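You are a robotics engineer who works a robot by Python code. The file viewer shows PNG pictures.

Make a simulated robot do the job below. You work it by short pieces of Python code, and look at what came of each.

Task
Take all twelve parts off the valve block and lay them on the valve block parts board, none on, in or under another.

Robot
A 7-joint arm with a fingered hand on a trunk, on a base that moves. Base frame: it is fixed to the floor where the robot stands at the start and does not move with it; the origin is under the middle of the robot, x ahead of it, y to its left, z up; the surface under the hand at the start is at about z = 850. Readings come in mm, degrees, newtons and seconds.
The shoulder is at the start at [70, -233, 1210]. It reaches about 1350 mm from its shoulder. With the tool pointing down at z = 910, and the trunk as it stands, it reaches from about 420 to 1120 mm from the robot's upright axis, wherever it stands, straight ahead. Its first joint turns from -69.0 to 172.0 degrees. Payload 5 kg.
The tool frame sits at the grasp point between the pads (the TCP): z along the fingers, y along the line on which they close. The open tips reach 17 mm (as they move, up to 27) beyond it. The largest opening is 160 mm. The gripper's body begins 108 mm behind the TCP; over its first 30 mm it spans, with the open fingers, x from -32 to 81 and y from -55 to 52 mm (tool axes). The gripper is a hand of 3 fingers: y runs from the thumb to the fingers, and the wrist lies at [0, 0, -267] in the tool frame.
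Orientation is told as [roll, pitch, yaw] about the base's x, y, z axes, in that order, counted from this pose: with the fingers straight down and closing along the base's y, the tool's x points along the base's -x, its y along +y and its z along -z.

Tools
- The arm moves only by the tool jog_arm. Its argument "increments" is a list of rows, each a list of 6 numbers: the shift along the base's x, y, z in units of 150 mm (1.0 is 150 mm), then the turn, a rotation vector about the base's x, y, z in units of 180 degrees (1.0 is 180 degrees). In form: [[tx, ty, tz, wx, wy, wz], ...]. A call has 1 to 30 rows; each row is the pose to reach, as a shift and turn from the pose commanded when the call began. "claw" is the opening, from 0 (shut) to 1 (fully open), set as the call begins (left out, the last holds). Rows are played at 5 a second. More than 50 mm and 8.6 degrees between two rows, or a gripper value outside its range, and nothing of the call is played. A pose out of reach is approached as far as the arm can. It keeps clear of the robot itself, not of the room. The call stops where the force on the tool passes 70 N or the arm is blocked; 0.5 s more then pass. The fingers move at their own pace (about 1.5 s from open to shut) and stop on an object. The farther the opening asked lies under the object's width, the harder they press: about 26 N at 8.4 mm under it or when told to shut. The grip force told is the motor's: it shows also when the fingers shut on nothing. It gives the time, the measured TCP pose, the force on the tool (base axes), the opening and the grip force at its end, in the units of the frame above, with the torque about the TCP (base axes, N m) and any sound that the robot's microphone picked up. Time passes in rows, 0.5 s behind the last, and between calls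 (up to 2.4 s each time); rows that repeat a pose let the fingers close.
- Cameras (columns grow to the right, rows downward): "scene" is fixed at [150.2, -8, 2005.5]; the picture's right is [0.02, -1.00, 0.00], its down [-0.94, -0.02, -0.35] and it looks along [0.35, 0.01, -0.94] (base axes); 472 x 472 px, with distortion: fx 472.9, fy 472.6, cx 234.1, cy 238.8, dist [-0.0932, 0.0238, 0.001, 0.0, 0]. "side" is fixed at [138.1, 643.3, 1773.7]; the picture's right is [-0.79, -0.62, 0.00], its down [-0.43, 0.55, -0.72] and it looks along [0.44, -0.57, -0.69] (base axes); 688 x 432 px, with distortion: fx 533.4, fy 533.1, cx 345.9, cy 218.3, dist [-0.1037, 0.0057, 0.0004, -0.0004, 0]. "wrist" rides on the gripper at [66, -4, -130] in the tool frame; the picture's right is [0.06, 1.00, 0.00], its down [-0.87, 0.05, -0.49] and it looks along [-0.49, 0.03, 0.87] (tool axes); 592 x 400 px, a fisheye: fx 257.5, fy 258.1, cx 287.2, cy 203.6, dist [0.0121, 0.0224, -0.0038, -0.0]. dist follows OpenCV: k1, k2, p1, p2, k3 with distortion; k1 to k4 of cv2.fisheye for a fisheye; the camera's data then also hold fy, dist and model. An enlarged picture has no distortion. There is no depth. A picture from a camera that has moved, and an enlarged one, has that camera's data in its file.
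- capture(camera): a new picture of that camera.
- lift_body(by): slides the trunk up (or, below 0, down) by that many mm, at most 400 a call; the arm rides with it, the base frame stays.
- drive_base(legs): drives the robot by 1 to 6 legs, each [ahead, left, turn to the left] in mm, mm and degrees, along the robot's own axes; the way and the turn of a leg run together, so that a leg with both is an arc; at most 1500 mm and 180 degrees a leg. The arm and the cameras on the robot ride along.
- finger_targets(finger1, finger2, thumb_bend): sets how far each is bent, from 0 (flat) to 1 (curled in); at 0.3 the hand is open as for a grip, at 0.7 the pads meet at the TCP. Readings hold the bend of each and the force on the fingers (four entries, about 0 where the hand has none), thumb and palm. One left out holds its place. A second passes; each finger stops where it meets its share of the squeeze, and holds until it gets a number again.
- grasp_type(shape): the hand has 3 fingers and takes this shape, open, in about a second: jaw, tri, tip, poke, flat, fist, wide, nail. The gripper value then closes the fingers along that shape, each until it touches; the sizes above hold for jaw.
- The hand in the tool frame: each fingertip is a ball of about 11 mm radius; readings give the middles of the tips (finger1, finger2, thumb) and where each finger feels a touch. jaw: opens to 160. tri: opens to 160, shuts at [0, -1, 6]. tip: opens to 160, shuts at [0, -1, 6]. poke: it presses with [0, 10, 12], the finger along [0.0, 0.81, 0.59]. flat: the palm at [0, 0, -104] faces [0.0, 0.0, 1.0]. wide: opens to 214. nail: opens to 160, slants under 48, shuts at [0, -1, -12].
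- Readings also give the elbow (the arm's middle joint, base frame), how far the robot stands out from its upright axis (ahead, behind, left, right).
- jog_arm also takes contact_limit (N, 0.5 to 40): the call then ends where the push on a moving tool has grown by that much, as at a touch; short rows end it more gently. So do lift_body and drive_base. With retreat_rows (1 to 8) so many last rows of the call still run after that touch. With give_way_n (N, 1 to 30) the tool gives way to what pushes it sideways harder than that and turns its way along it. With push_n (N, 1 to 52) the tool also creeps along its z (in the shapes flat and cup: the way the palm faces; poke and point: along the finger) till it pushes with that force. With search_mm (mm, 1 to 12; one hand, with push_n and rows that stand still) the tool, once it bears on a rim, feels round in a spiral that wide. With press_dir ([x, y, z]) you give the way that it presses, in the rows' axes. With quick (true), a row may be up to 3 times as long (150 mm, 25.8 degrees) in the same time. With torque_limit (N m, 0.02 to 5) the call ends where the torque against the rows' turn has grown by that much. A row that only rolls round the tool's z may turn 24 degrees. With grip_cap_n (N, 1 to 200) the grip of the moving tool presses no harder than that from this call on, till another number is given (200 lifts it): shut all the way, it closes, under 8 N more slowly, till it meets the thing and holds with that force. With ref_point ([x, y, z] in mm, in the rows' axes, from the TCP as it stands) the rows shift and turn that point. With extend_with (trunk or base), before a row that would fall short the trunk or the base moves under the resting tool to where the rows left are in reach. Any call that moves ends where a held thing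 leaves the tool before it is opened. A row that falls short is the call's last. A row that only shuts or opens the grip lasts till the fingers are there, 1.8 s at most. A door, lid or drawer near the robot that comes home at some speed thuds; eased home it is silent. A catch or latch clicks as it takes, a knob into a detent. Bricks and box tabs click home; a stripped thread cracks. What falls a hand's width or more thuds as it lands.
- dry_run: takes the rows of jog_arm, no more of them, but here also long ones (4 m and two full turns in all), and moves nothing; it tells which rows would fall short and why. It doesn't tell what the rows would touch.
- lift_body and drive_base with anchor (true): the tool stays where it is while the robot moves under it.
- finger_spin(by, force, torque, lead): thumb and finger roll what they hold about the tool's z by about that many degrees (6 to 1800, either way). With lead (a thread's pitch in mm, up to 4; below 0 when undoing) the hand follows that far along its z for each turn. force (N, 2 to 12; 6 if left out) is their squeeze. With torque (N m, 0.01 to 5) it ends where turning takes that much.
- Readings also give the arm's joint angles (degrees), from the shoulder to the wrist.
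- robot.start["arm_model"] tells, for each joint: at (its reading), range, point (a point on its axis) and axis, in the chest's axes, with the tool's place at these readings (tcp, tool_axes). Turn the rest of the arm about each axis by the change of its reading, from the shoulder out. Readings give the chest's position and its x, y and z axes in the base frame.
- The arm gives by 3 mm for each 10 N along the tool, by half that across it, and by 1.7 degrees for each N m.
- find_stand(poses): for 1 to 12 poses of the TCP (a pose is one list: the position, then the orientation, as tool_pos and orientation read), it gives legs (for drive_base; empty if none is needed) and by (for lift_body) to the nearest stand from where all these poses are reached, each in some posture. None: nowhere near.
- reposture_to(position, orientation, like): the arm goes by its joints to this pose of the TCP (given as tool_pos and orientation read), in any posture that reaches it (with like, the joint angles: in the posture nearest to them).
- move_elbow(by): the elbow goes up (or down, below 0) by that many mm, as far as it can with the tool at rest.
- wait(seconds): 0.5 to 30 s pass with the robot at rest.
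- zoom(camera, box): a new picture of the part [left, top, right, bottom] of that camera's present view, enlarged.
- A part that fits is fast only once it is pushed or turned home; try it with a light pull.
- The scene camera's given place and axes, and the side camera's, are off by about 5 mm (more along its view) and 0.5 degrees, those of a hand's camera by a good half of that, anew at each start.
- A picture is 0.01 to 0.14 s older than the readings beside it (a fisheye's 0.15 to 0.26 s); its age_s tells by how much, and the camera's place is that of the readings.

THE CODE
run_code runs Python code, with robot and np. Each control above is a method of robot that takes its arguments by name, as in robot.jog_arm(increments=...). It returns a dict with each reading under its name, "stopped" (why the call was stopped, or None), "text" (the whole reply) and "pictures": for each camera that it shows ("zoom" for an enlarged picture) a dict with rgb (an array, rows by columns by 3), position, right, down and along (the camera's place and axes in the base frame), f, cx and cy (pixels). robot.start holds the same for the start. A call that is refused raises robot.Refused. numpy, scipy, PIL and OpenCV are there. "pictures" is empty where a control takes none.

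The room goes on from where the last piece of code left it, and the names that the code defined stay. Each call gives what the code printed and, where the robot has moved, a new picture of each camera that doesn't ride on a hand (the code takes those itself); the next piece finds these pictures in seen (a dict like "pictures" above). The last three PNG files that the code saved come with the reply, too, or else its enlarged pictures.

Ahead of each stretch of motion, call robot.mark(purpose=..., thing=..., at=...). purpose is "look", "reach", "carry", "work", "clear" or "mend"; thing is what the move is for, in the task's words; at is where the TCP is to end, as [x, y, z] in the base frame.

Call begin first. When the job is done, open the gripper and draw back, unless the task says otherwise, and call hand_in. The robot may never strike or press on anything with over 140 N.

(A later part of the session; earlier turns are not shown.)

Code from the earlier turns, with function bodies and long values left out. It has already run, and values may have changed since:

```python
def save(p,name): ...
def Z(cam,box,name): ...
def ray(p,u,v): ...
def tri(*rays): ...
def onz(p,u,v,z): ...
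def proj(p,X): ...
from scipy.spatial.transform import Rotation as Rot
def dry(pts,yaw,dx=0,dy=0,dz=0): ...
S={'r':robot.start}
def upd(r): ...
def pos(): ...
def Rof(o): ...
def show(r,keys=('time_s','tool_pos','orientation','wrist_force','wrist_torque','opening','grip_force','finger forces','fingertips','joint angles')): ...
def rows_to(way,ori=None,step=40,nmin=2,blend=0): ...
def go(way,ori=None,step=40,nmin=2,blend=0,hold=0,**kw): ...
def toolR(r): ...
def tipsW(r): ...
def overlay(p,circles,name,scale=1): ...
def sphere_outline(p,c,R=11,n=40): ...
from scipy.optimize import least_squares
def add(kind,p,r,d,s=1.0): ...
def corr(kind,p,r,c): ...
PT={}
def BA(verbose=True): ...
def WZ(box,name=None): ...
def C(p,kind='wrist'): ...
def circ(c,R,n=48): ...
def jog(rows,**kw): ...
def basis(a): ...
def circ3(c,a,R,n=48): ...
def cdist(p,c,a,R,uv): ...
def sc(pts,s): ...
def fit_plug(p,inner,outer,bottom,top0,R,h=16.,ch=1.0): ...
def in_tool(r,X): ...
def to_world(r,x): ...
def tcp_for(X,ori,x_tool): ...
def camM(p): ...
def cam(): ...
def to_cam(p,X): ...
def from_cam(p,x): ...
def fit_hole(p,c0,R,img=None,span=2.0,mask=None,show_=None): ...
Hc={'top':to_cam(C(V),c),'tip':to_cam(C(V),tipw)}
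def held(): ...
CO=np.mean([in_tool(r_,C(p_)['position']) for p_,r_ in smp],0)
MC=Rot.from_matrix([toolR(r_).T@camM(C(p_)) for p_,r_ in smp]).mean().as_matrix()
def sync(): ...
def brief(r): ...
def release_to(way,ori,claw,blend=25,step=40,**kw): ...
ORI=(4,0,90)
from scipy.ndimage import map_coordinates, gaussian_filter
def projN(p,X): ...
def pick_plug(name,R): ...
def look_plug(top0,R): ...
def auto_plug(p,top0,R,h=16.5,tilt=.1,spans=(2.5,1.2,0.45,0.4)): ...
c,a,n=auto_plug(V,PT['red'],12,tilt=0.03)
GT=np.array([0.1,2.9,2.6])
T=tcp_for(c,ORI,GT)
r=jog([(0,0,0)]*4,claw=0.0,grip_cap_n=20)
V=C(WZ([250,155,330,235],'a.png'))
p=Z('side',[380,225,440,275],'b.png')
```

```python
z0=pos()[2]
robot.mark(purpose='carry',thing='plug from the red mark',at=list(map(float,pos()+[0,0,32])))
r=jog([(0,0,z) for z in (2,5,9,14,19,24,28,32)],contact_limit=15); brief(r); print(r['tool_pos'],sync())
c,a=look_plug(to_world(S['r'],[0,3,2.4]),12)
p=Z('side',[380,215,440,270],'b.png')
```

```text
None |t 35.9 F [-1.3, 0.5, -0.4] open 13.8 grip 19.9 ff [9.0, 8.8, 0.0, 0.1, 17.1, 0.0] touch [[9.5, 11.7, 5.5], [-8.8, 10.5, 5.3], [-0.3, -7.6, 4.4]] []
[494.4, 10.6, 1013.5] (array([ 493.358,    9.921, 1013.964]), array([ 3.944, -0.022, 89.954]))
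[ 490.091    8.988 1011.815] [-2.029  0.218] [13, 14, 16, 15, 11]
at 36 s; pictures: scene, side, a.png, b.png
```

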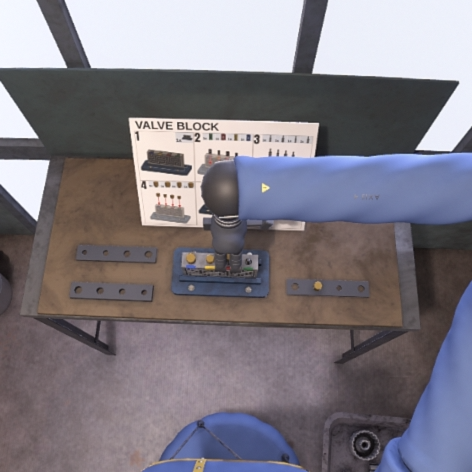

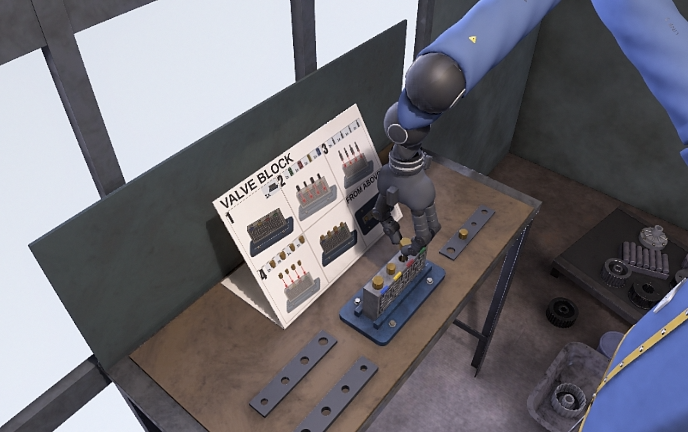

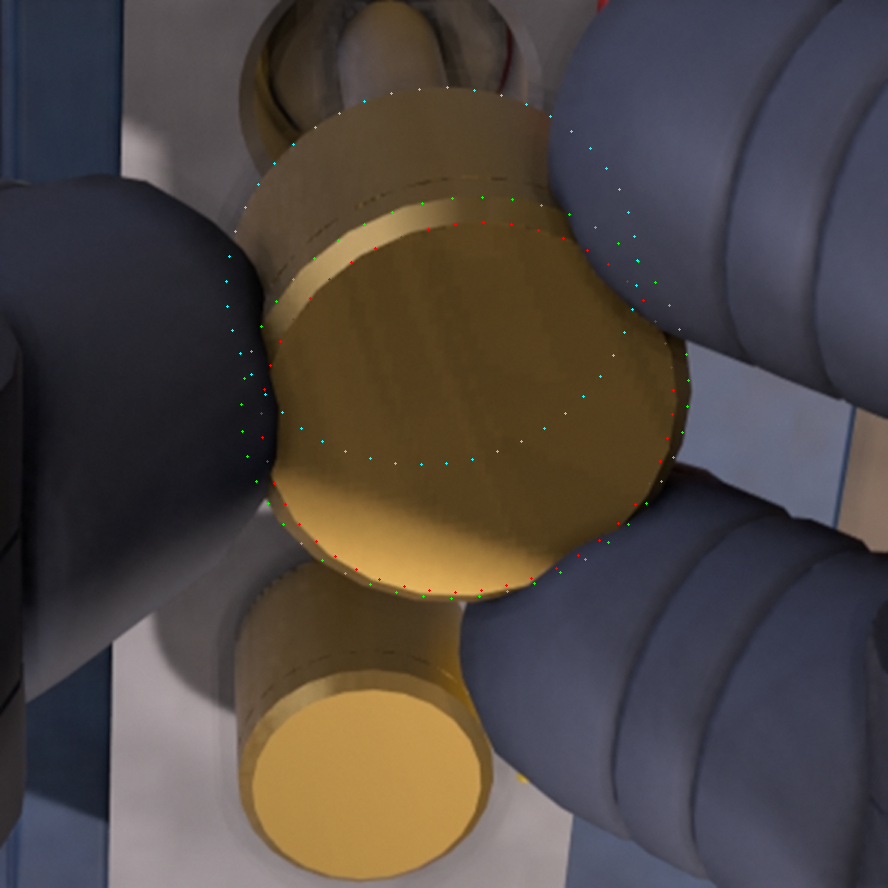

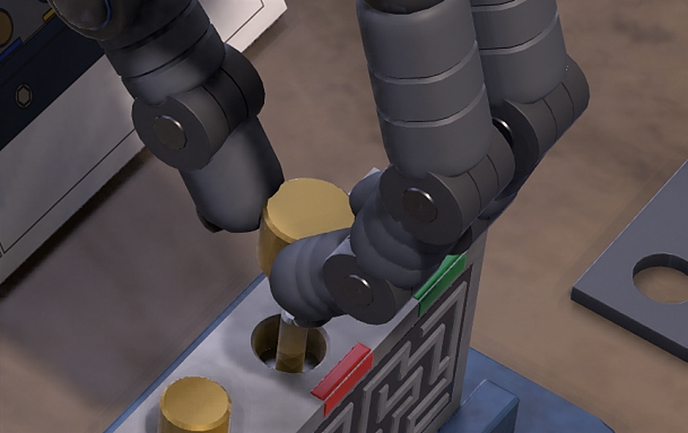

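```python
def fit_hole2(p,c0,R,mask=None,spans=(3.0,1.5,0.8),hide=()):
    im=gaussian_filter(np.asarray(p['rgb']).astype(float),(0.8,0.8,0)); c=np.array(c0,float)
    for span in spans:
        P=[]; rs=np.arange(R+span,R-span,-0.05)
        for t in np.linspace(0,2*np.pi,90,endpoint=False):
            if mask is not None and not mask(np.degrees(t)): continue
            X=c+np.outer(rs,[np.cos(t),np.sin(t),0]); uv=projN(p,X)
            if uv.min()<1 or uv[:,0].max()>im.shape[1]-2 or uv[:,1].max()>im.shape[0]-2: continue
            d=X[[0,-1]]-p['position']; d/=np.linalg.norm(d,axis=1)[:,None]
            if any(np.linalg.norm(np.cross(hc-p['position'],d),axis=1).min()<hr for hc,hr in hide): continue
            prof=np.array([map_coordinates(im[...,k],[uv[:,1],uv[:,0]],order=1) for k in range(3)]).T
            g=np.linalg.norm(np.gradient(np.log(prof+8),axis=0),axis=1)
            i=np.argmax(g>0.55*g.max())
            while i<len(g)-1 and g[i+1]>g[i]: i+=1
            P.append(X[i])
        P=np.array(P)
        s=least_squares(lambda x:(np.linalg.norm(P[:,:2]-x[:2],axis=1)-R)/0.15,c[:2],loss='soft_l1')
        s=least_squares(lambda x:(np.linalg.norm(P[:,:2]-x[:2],axis=1)-R)/0.15,s.x,loss='cauchy')
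        c=np.r_[s.x,c[2]]
    return c,len(P),float(np.mean(np.abs(s.fun)<2))
def level_ori():
    a=MC@(Hc['top']-Hc['tip']); a=toolR(S['r'])@a/np.linalg.norm(a)
    ax=np.cross(a,[0,0,1]); Rn=Rot.from_rotvec(ax/np.linalg.norm(ax)*np.arcsin(np.linalg.norm(ax)))*Rof(S['r']['orientation'])
    o=Rn.as_euler('xyz',degrees=True); o[2]=90; return o
def carry_plug(name,hole,R):
    o=level_ori(); T=tcp_for(PT[hole]+[0,0,20],o,CO+MC@Hc['tip']); print(o,T); p0=pos()
    robot.mark(purpose='carry',thing='plug from the %s mark'%name,at=list(map(float,T-[0,0,27])))
    r=go([(p0[0]-8,-85,p0[2]+3),(T[0],T[1],min(990,T[2]+70)),T],ori=o,step=38,blend=25); brief(r); print(r['tool_pos'],sync())
    return aim_plug(hole,R)
def aim_plug(hole,R):
    V=C(WZ([225,110,345,250])); top,tip=from_cam(V,Hc['top']),from_cam(V,Hc['tip']); a=(top-tip)/np.linalg.norm(top-tip)
    hide=[(t,12) for t in tipsW(S['r'])]+[(top-a*16.5,R+.2),(top-a*8,R+.2)]
    h,n,q=fit_hole2(V,PT[hole],R-2.1,hide=hide); print('hole',h,n,q,'tip',tip)
    overlay(V,[(circ(h,R-2.1),(255,0,0)),(circ3(top,a,R-1),(0,255,0))],'a.png',1.5)
    return h-tip
d=carry_plug('red','C1',12); print(d)
```

```text
[ 5.974 -0.238 90.   ] [ 463.484 -152.019  914.603]
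None |t 38.1 F [-0.5, 0.3, -0.4] open 13.8 grip 20.2 ff [9.1, 8.8, 0.0, 0.1, 17.1, 0.0] touch [[9.5, 12.2, 5.6], [-8.9, 9.9, 6.3], [0.7, -9.9, 4.8]] []
[464.2, -151.3, 913.2] (array([ 463.655, -152.437,  914.171]), array([ 6.22 , -0.337, 90.142]))
hole [ 461.088 -154.289  869.268] 50 0.86 tip [ 460.209 -153.33   888.848]
[  0.879  -0.959 -19.58 ]
at 38 s; pictures: scene, side, a.png
```

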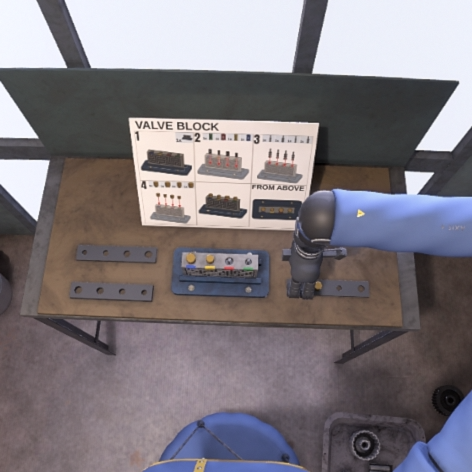

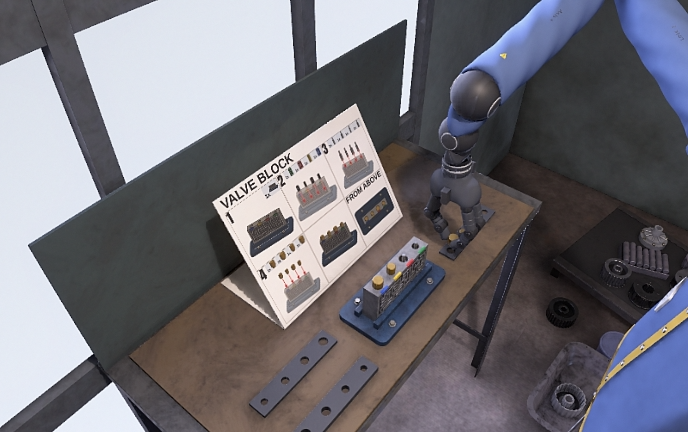

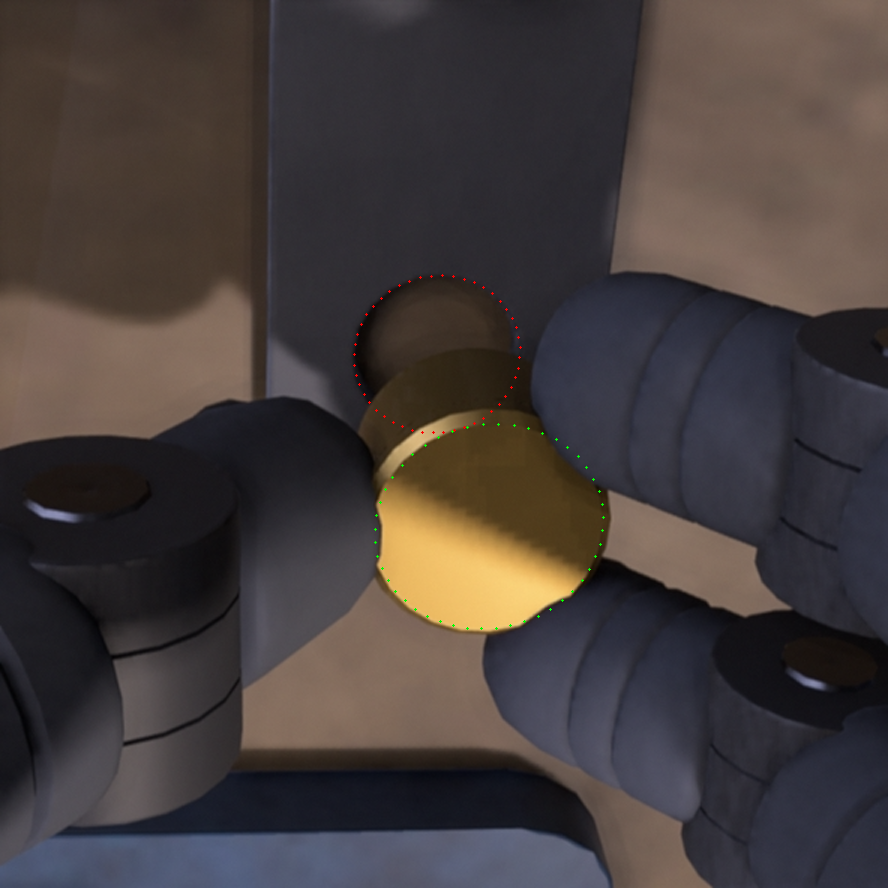

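```python
def seat_plug(d):
    r=jog([(d[0]*.7,d[1]*.7,d[2]*0.25),(d[0],d[1],d[2]*0.5),(d[0],d[1],d[2]*0.75)]+[(d[0],d[1],d[2]+z) for z in (-0.5,-4,-7.3)],contact_limit=4); brief(r); sync()
    top,tip=held(); print('top',top,'above strip',top[2]-869.3, r['tool_pos']); return top[2]-869.3
seat_plug(d)
V2_=WZ([235,130,345,250],'a.png'); p=Z('side',[425,215,485,265],'b.png')
```

```text
None |t 39.6 F [-0.4, -0.7, 1.9] open 13.8 grip 20.4 ff [10.2, 9.6, 0.1, 0.0, 17.5, 0.1] touch [[10.0, 12.5, 5.2], [-9.4, 10.3, 5.9], [0.6, -8.6, 4.9]] []
top [ 461.781 -152.575  885.669] above strip 16.369111448158606 [464.9, -151.7, 886.1]
at 40 s; pictures: scene, side, a.png, b.png
```

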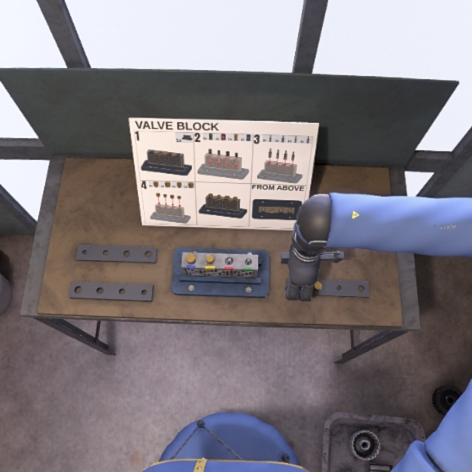

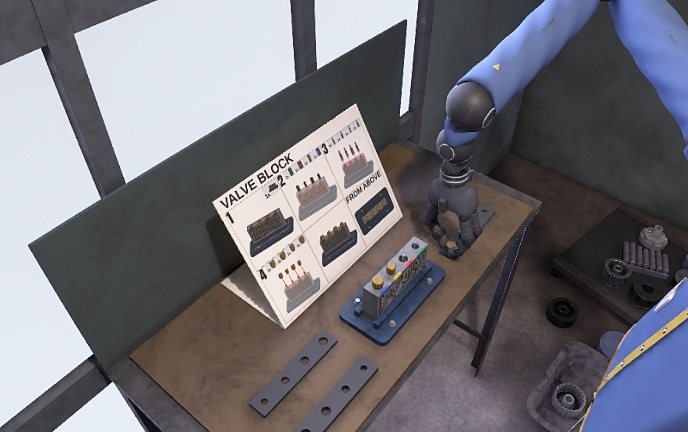

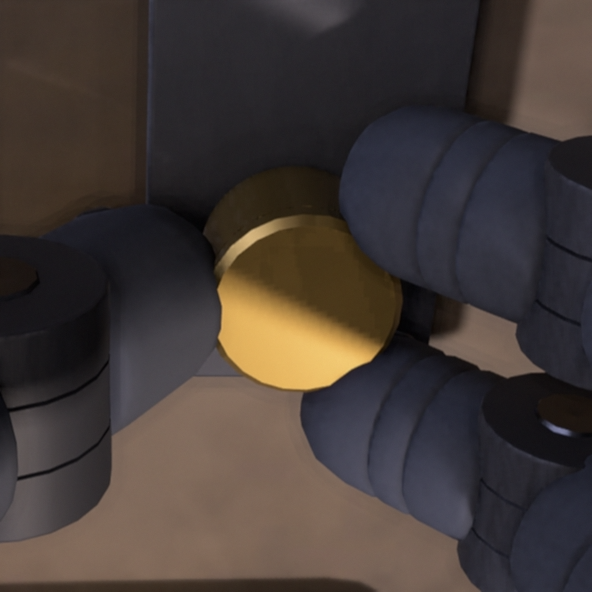

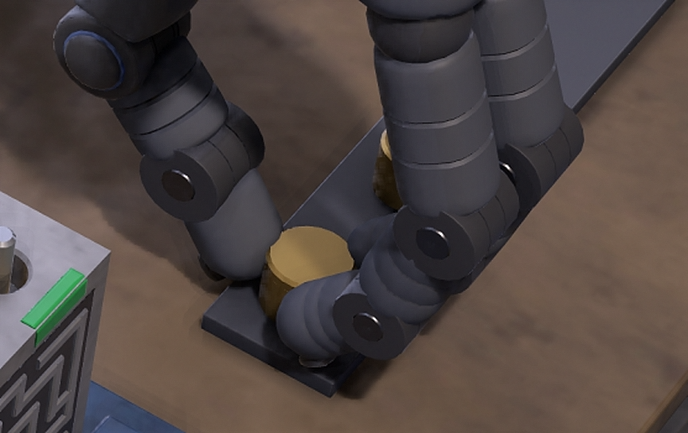

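```python
def est():
    t=np.array(S['r']['tool_pos'],float); c_,_=sync(); return t,c_
def next_plug(prev,name,key,R):
    T=tcp_for(PT[key],ORI,GT)
    robot.mark(purpose='clear',thing='plug from the %s mark'%prev,at=list(map(float,pos()+[0,0,25])))
    r=jog([(0,0,0),(0,0,8),(0,0,25)],claw=0.2); brief(r); sync(); p0=pos()
    robot.mark(purpose='reach',thing='plug at the %s mark'%name,at=list(map(float,T)))
    r=go([(470,min(p0[1]+25,-135),985),(485,-70,1022),(T[0],T[1]-5,1022),T+[0,0,20]],ori=ORI,blend=20); brief(r); t,c_=est(); print(t,c_)
    V=C(WZ([235,135,335,235])); c,a,n=auto_plug(V,PT[key]+[0,0,(c_[2]-t[2])/2],R,tilt=0.03); print(c,np.degrees(a[:2]),n)
    overlay(V,[(circ3(c,a,R-1),(255,0,0)),(circ3(c-a*16.5,a,R),(0,255,255))],'a.png',1)
    return tcp_for(c,ORI,GT)
T=next_plug('red','yellow','yel',9); print(T)
p=Z('side',[425,215,485,265],'b.png')
```

```text
None |t 41.5 F [0.1, 0.6, -0.3] open 33.5 grip 0.1 ff [0.0, 0.1, 0.0, 0.0, 0.0, 0.0] touch None []
None |t 44.0 F [-0.7, -0.4, 1.1] open 33.5 grip 0.1 ff [0.0, 0.1, 0.1, 0.0, 0.0, 0.0] touch None []
[492.9  53.8 998.8] [ 492.363   52.655 1001.567]
[491.042  53.052 980.689] [-0.545  0.451] [30, 32, 23, 21, 12]
[494.116  53.152 983.08 ]
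at 44 s; pictures: scene, side, a.png, b.png
```

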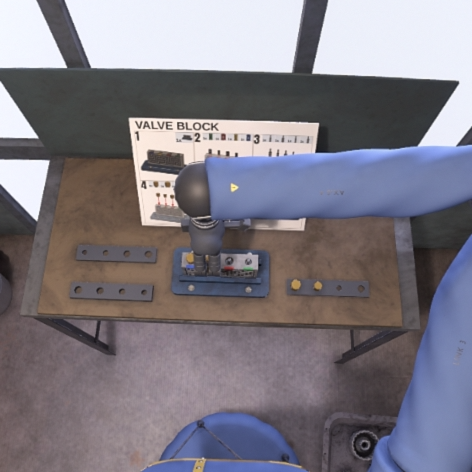

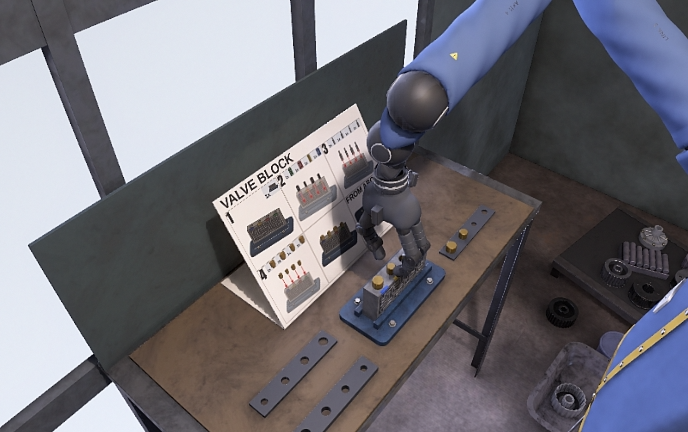

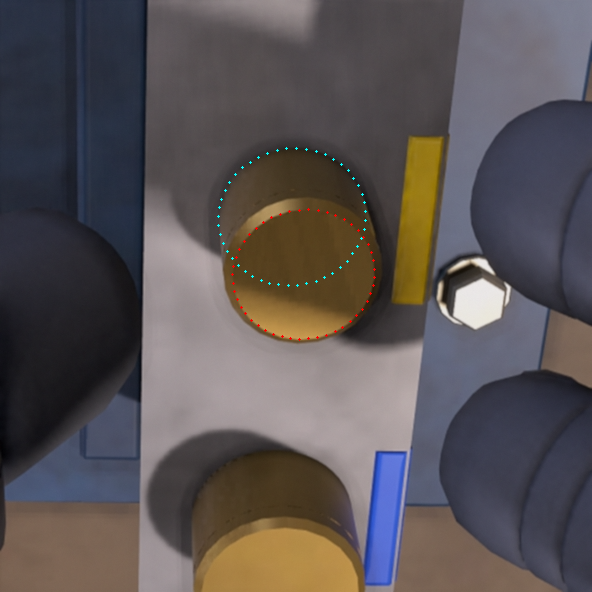

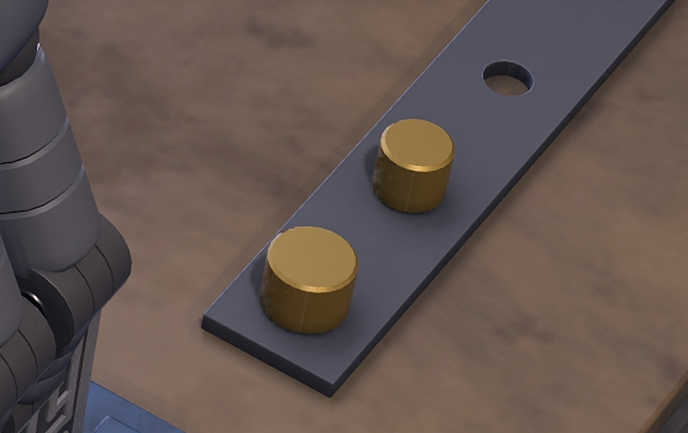

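```python
def grip_plug(T,name,R):
    r=go([T+[-0.2,0,0.1]],ori=ORI,step=12); print(*est())
    r=jog([(0,0,0)]*4,claw=0.0,grip_cap_n=20); brief(r)
    if r['stopped'] or r.get('touch') is None or any(t is None or len(t)<3 or t[2]>11 for t in r['touch']) or r['finger forces'][4]<10: print('CHECK',r['fingertips']); return False
    robot.mark(purpose='carry',thing='plug from the %s mark'%name,at=list(map(float,pos()+[0,0,32])))
    r=jog([(0,0,z) for z in (2,5,9,14,19,24,28,32)],contact_limit=15); brief(r); print(*est())
    look_plug(to_world(S['r'],[0,3,2.5]),R); return r['stopped'] is None
ok=grip_plug(T,'yellow',9)
p=Z('side',[365,230,425,285],'b.png')
```

```text
[495.4  53.6 982.1] [494.866  53.126 982.593]
None |t 46.9 F [1.6, -0.4, -0.1] open 6.0 grip 13.7 ff [5.3, 6.1, 0.0, 0.0, 12.3, 0.0] touch [[7.9, 8.3, 5.7], [-8.4, 9.0, 6.1], [-1.1, -3.3, 5.0]] []
None |t 48.9 F [0.2, -0.1, 0.3] open 6.1 grip 13.7 ff [8.1, 8.8, 0.0, 0.1, 12.0, 0.0] touch [[7.4, 8.6, 5.0], [-7.7, 9.2, 5.6], [-1.1, -3.6, 4.6]] ['heard: pop']
[ 496.6   55.6 1013.5] [ 494.745   54.302 1015.403]
[ 489.901   55.181 1013.111] [-2.191  2.676] [10, 13, 13, 9, 10]
at 49 s; pictures: scene, side, a.png, b.png
```

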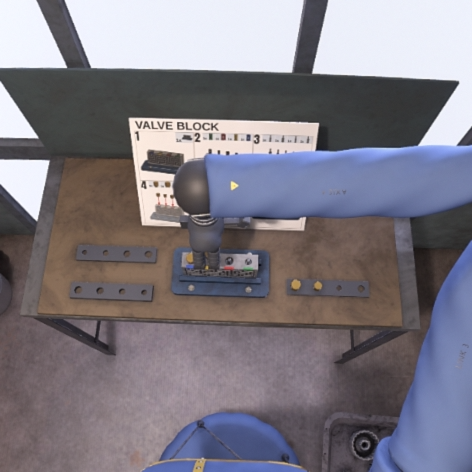

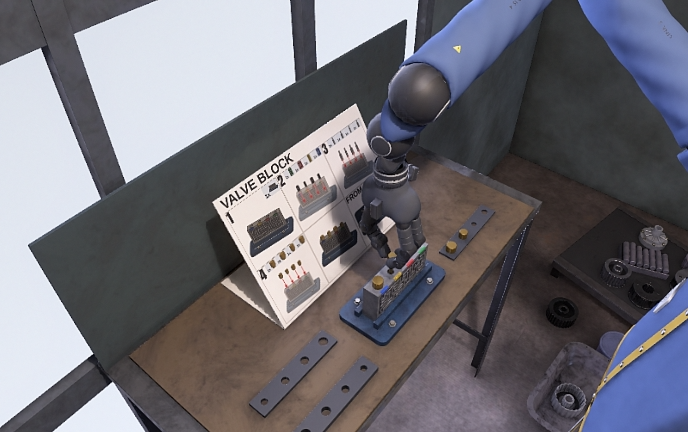

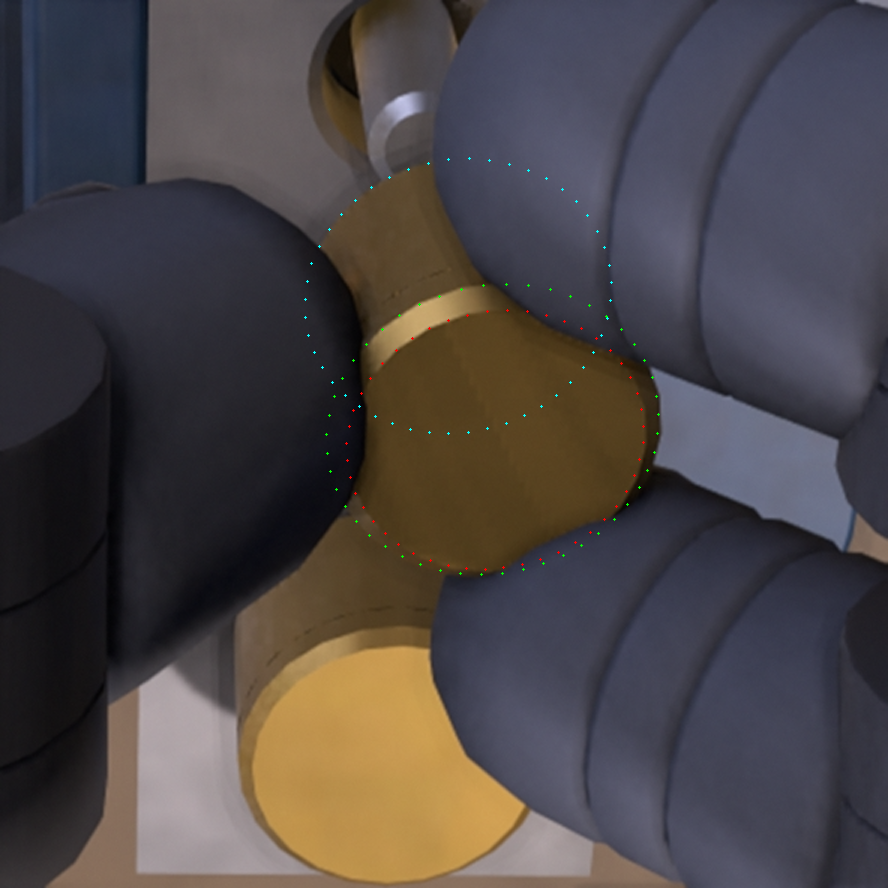

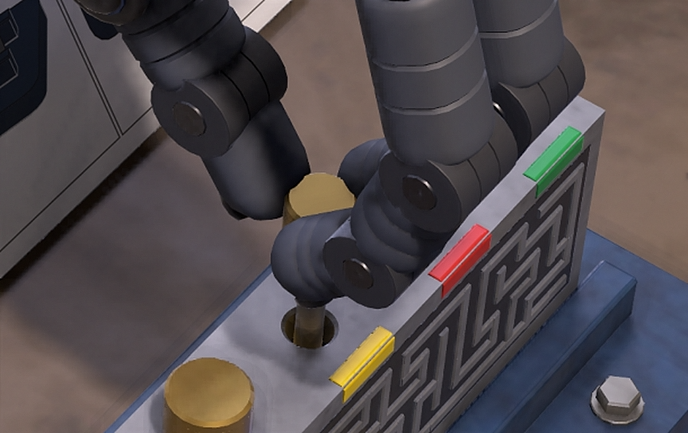

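```python
d=carry_plug('yellow','C3',9); print(d)
if np.linalg.norm(d[:2])<3:
    seat_plug(d); V2_=WZ([235,130,345,250],'b.png'); p=Z('side',[450,195,510,245],'c.png')
```

```text
[ 6.083 -2.648 90.   ] [ 464.159 -263.852  914.627]
None |t 52.3 F [1.1, 0.7, -0.1] open 5.0 grip 13.0 ff [8.7, 9.4, 0.0, 0.0, 12.2, 0.0] touch [[7.5, 7.6, 6.0], [-8.6, 9.1, 6.4], [-0.9, -4.2, 5.0]] []
[465.9, -263.5, 913.5] (array([ 465.597, -264.645,  914.381]), array([ 5.815, -2.438, 89.942]))
hole [ 459.675 -262.497  869.266] 36 0.9722222222222222 tip [ 460.783 -263.785  888.994]
[ -1.107   1.289 -19.728]
stopped in row 6: the force on the tool changed by as much as was asked; the commanded pose now lies on the row's line, as far along as the tool got |t 54.2 F [0.0, -0.5, 2.0] open 4.9 grip 15.5 ff [10.2, 10.3, 0.0, 0.1, 15.2, 0.0] touch [[7.8, 9.3, 6.0], [-10.0, 9.9, 6.2], [0.0, -3.5, 6.3]] []
top [ 458.702 -261.521  886.644] above strip 17.344298264741724 [464.7, -261.9, 888.3]
at 54 s; pictures: scene, side, a.png, b.png, c.png
```

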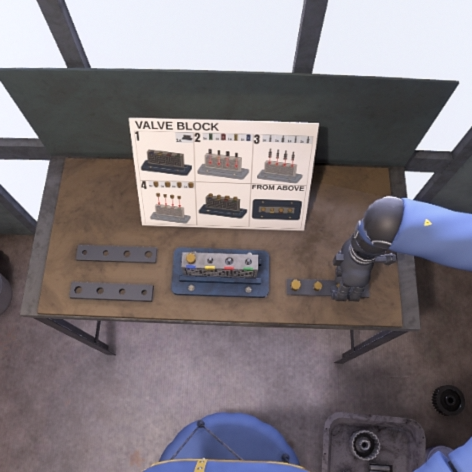

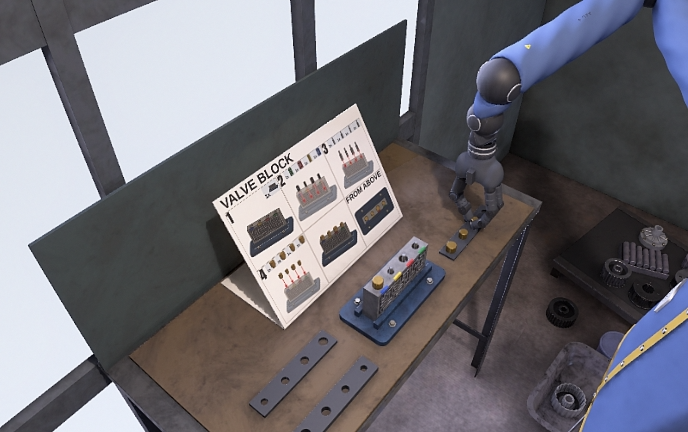

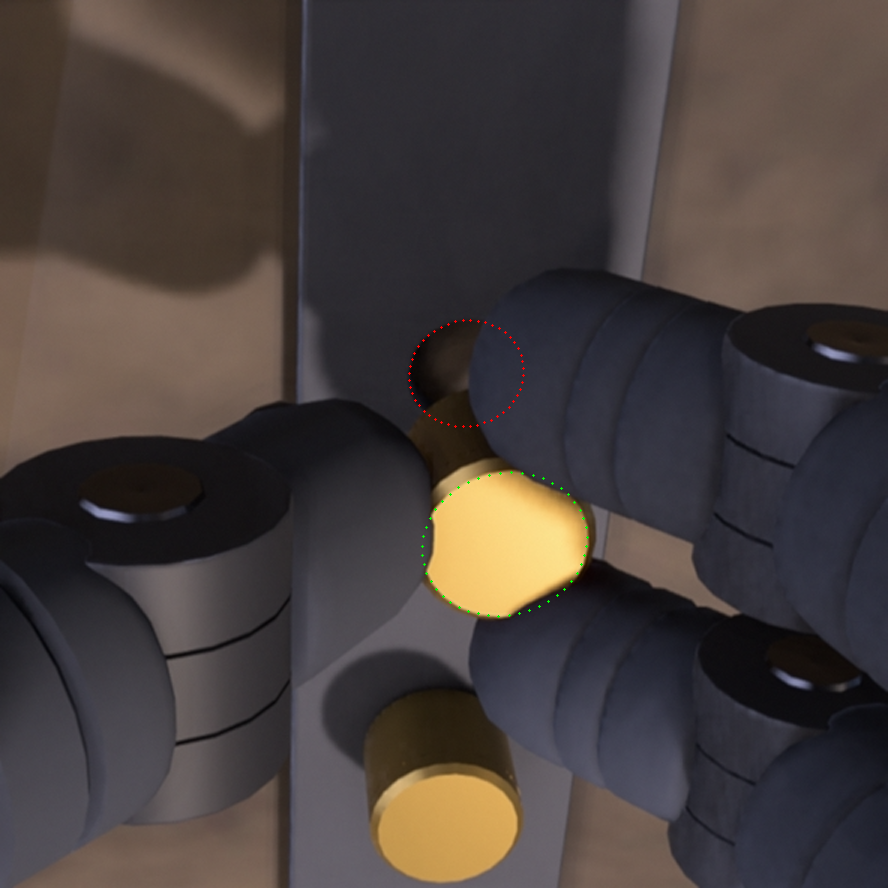

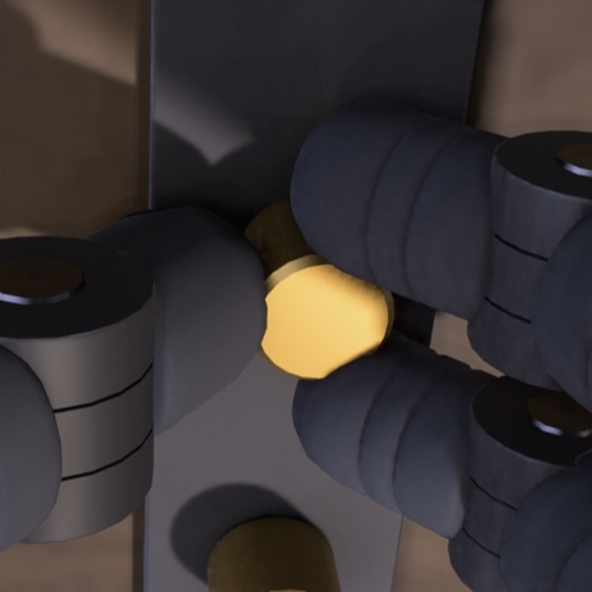

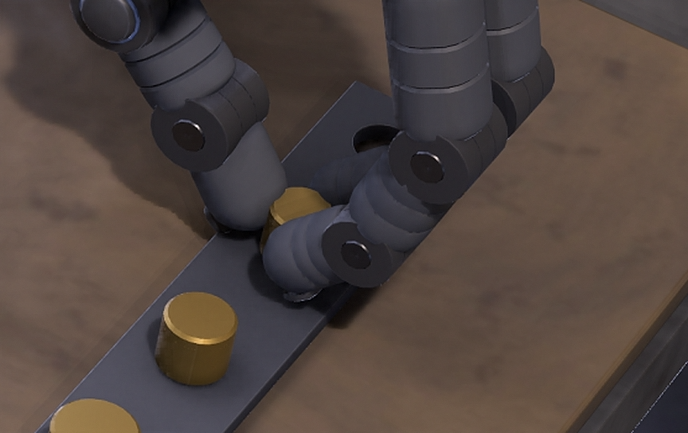

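```python
T=next_plug('yellow','blue','blue',11); print(T)
p=Z('side',[435,200,505,260],'c.png')
if np.linalg.norm(T[:2]-pos()[:2])<4:
    ok=grip_plug(T,'blue',11)
    p=Z('side',[355,240,415,295],'b.png')
```

```text
None |t 56.1 F [0.3, 0.2, 0.8] open 32.5 grip 0.0 ff [0.0, 0.1, 0.0, 0.0, 0.0, 0.1] touch None []
None |t 59.2 F [-0.6, -0.1, -0.1] open 32.5 grip 0.1 ff [0.0, 0.0, 0.0, 0.0, 0.1, 0.0] touch None []
[495.4  97.3 999.5] [ 496.199   97.981 1000.445]
[493.261  96.428 979.972] [ 0.463 -3.626] [30, 28, 5, 15, 11]
[496.336  96.528 982.363]
[496.2  97.  982.3] [496.272  95.974 983.245]
None |t 62.4 F [1.8, -0.9, 0.8] open 10.7 grip 18.3 ff [6.5, 8.7, 0.0, 0.0, 15.1, 0.1] touch [[7.6, 9.2, 5.8], [-9.2, 11.6, 5.9], [-0.9, -7.5, 5.0]] []
None |t 64.3 F [0.6, -0.3, -0.7] open 10.6 grip 19.9 ff [9.0, 10.6, 0.0, 0.0, 16.2, 0.0] touch [[7.5, 9.7, 6.2], [-8.4, 12.1, 5.9], [-0.7, -6.5, 4.5]] ['heard: pop']
[ 495.6   96.3 1015.6] [ 495.202   95.833 1016.031]
[ 491.5     95.844 1013.765] [ 0.035 -3.531] [18, 11, 6, 10, 10]
at 64 s; pictures: scene, side, c.png, a.png, b.png
```

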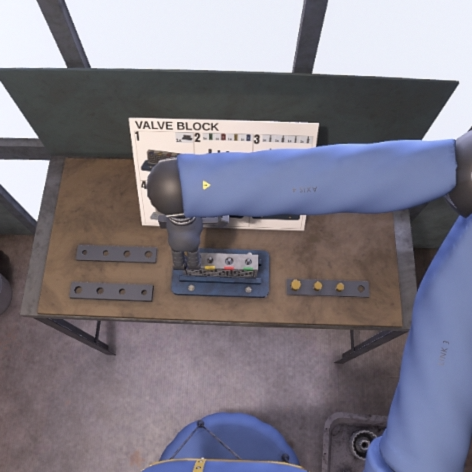

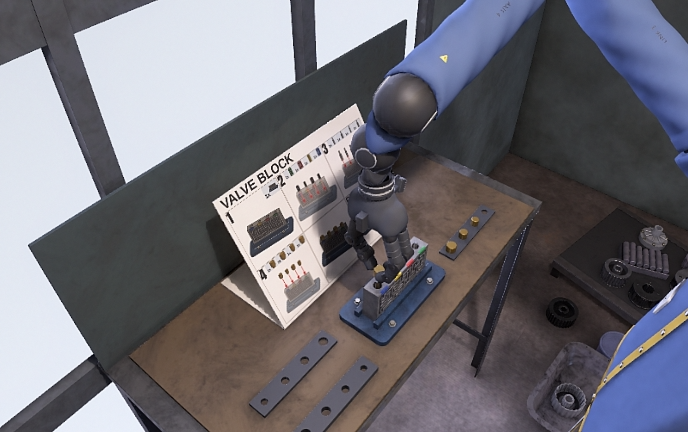

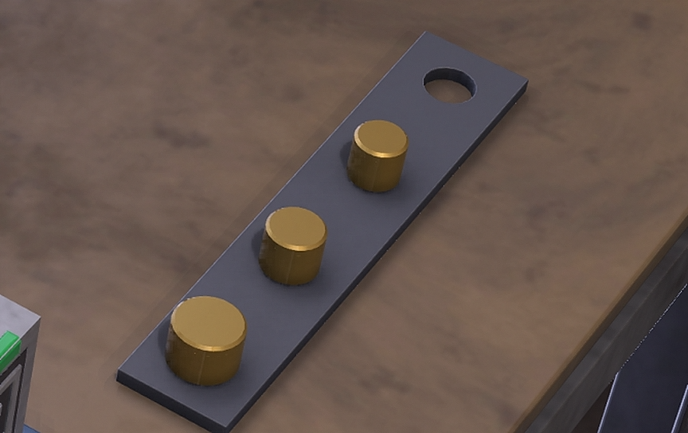

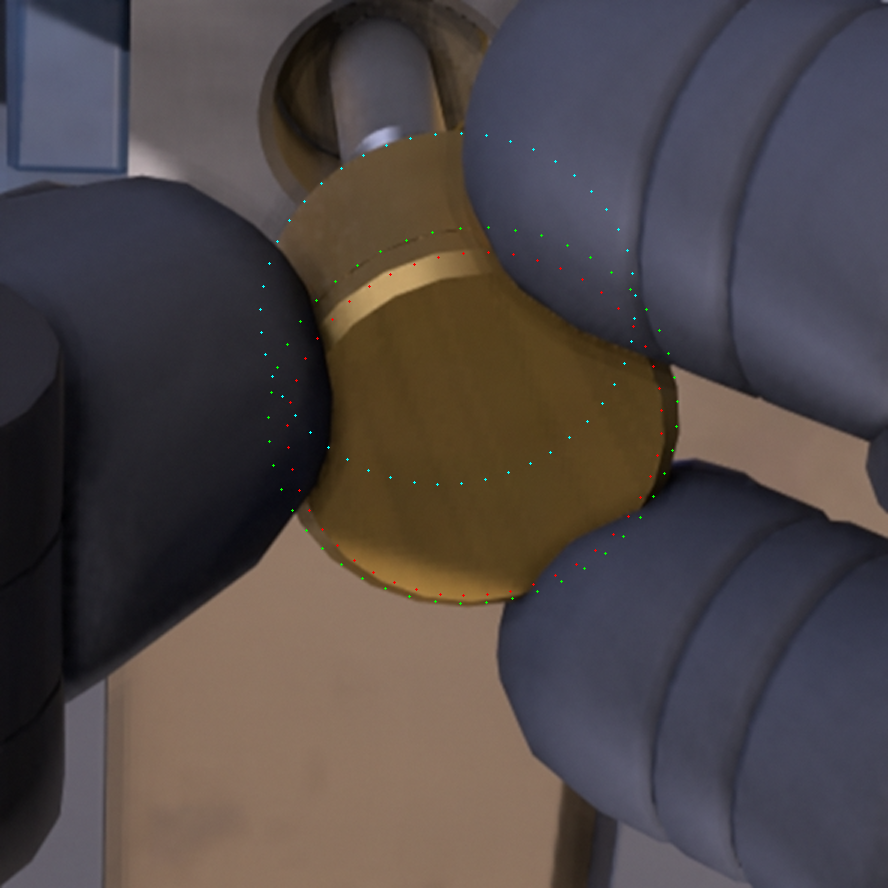

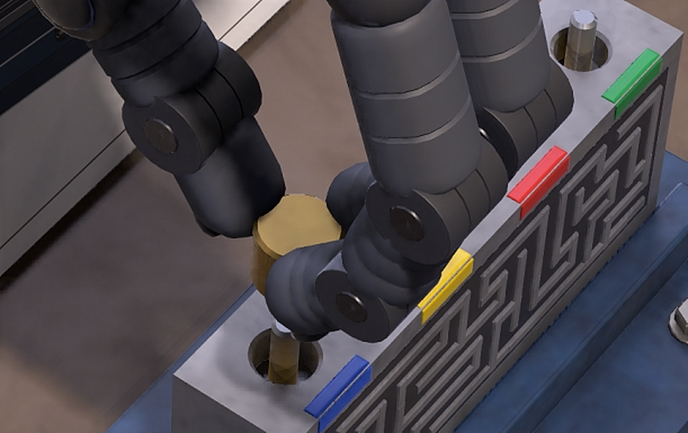

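```python
V=C(WZ([250,155,330,235]))
inner=sc([(335,343),(370,305),(410,282),(450,274),(490,273),(665,380),(665,430),(650,480),(490,595),(450,596),(400,586),(350,560)],1.5)
outer=sc([(328,320),(370,283),(410,261),(450,251),(485,251),(677,390),(675,440),(660,482),(470,604),(420,599),(380,585),(330,555),(302,520)],1.5)
bott=sc([(280,238),(305,200),(345,165),(390,143),(430,133),(460,129)],1.5)
for R in (10,10.3,10.5,11): print(R,fit_plug(V,inner,outer,bott,to_world(S['r'],[0,3,3.2]),R,16.5))
```

```text
10 (array([ 492.363,   91.662, 1023.011]), array([-0.994, -1.026]), np.float64(3.7989148164062243))
10.3 (array([ 491.938,   93.423, 1019.665]), array([-1.059, -0.405]), np.float64(2.761655712505486))
10.5 (array([ 491.653,   94.589, 1017.448]), array([-1.125, -0.005]), np.float64(2.1438189825598077))
11 (array([ 490.986,   97.3  , 1012.316]), array([-1.1  ,  1.055]), np.float64(1.4366993519685987))
at 64 s; pictures: 170_zoom.png
```

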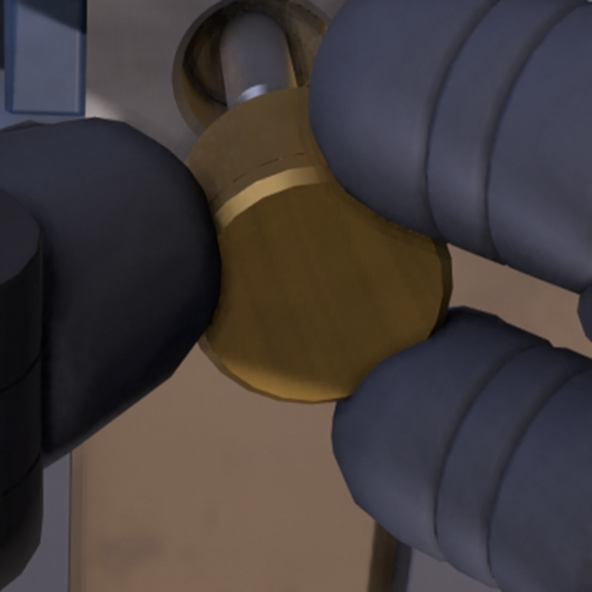

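```python
c=np.array([491.05,97.05,1012.8]); a=np.r_[np.radians([-1.1,1.0]),1]; a/=np.linalg.norm(a)
Hc['top']=to_cam(V,c); Hc['tip']=to_cam(V,c-a*23.3)
d=carry_plug('blue','C4',11); print(d)
if np.linalg.norm(d[:2])<3:
    seat_plug(d); V2_=WZ([235,130,345,250],'b.png'); p=Z('side',[455,185,515,235],'c.png')
```

```text
[ 5.008 -1.174 90.   ] [ 463.411 -319.175  915.697]
None |t 68.2 F [-0.1, 0.4, -0.2] open 10.8 grip 19.6 ff [9.1, 11.7, 0.0, 0.0, 17.0, 0.1] touch [[7.2, 9.0, 6.3], [-8.7, 12.1, 5.8], [-1.0, -6.3, 5.1]] []
[461.7, -317.8, 913.4] (array([ 462.327, -317.818,  915.265]), array([ 4.971, -0.906, 89.984]))
hole [ 459.791 -317.044  869.268] 44 1.0 tip [ 458.133 -316.664  888.828]
[  1.658  -0.38  -19.56 ]
None |t 69.7 F [0.5, 0.1, 2.4] open 11.2 grip 20.3 ff [10.1, 12.5, 0.0, 0.0, 17.8, 0.0] touch [[7.5, 8.5, 5.1], [-9.0, 11.8, 5.9], [-1.2, -5.6, 3.8]] []
top [ 459.84  -318.144  886.961] above strip 17.660658365612676 [464.5, -318.1, 888.4]
at 70 s; pictures: scene, side, a.png, b.png, c.png
```

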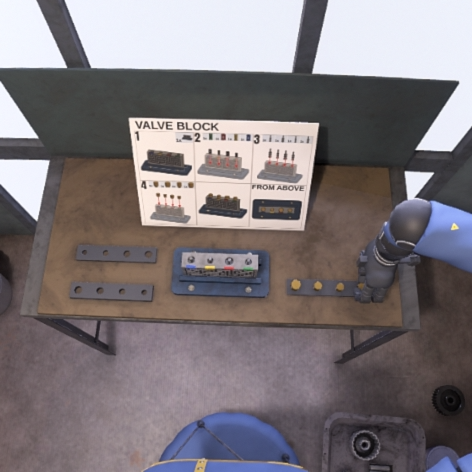

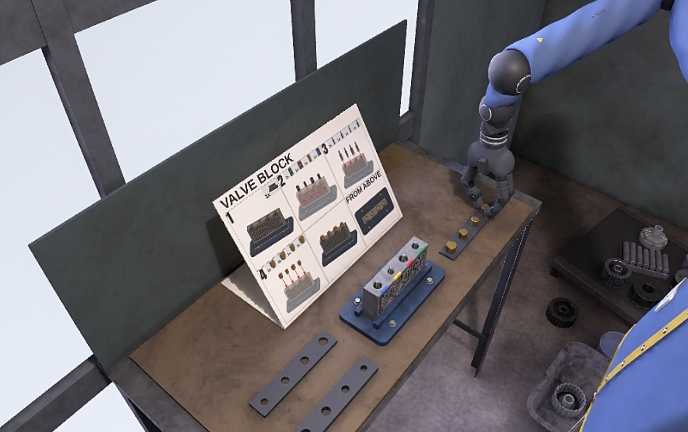

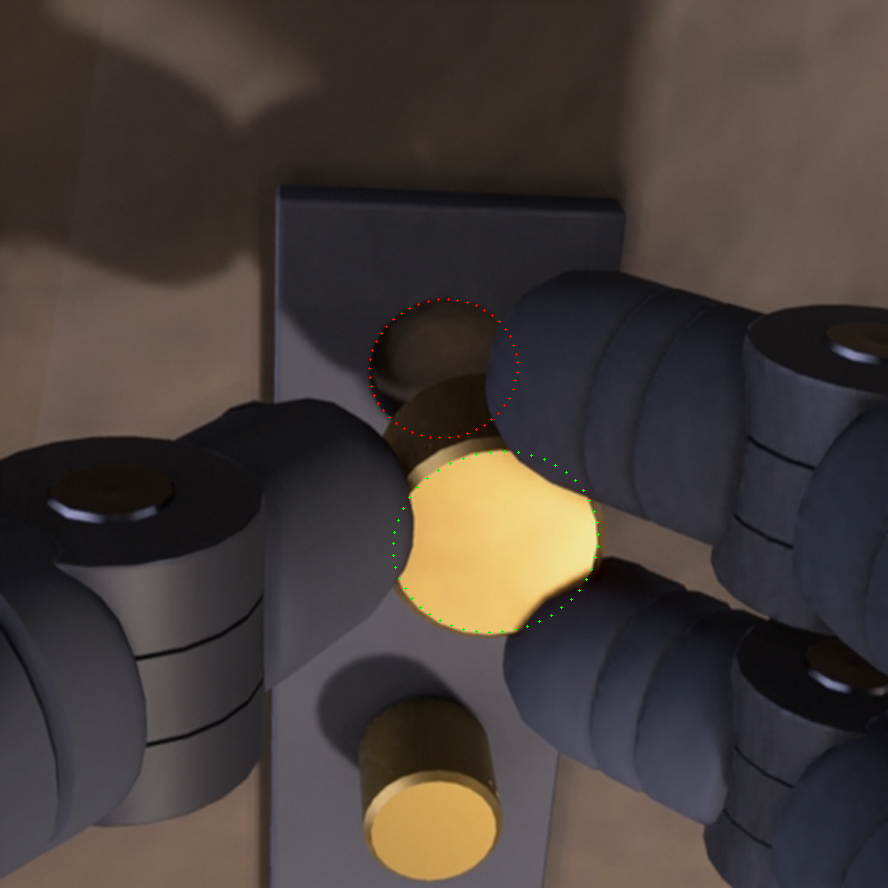

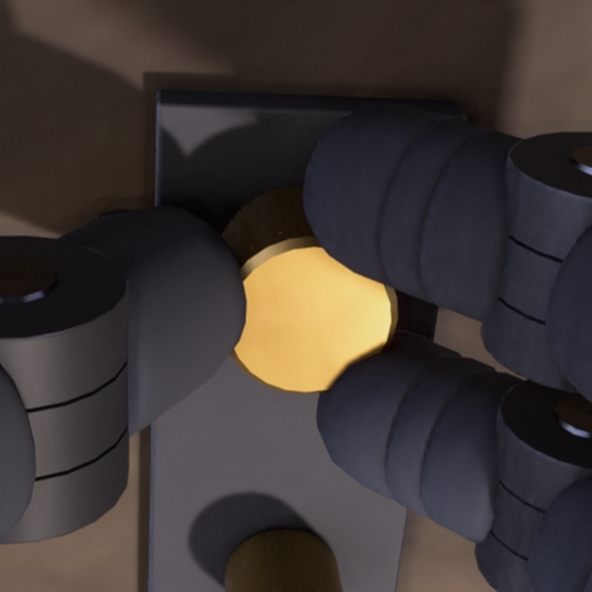

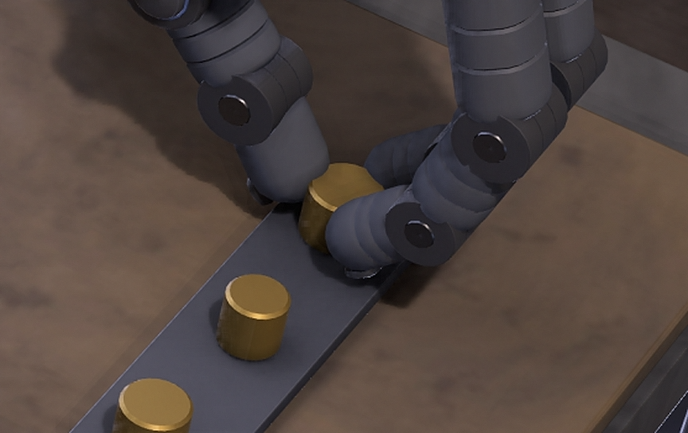

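```python
S1=C(Z('scene',[180,228,260,308],'a.png'),'scene')
S2=C(Z('side',[360,235,440,300],'b.png'),'side')
BORE={k:np.r_[PT[k][:2],963.2] for k in ('green','red','yel','blue')}
RB={'yel':6,'green':7,'blue':8,'red':9}
overlay(S2,[(circ(BORE[k],RB[k]+.8),(255,0,0)) for k in BORE]+[(circ(BORE[k]+[0,0,12],3.5,16),(0,255,0)) for k in BORE],'b.png',2)
overlay(S1,[(circ(BORE[k],RB[k]+.8),(255,0,0)) for k in BORE]+[(circ(BORE[k]+[0,0,12],3.5,16),(0,255,0)) for k in BORE],'a.png',2)
```

```text
at 70 s; pictures: b.png, a.png
```

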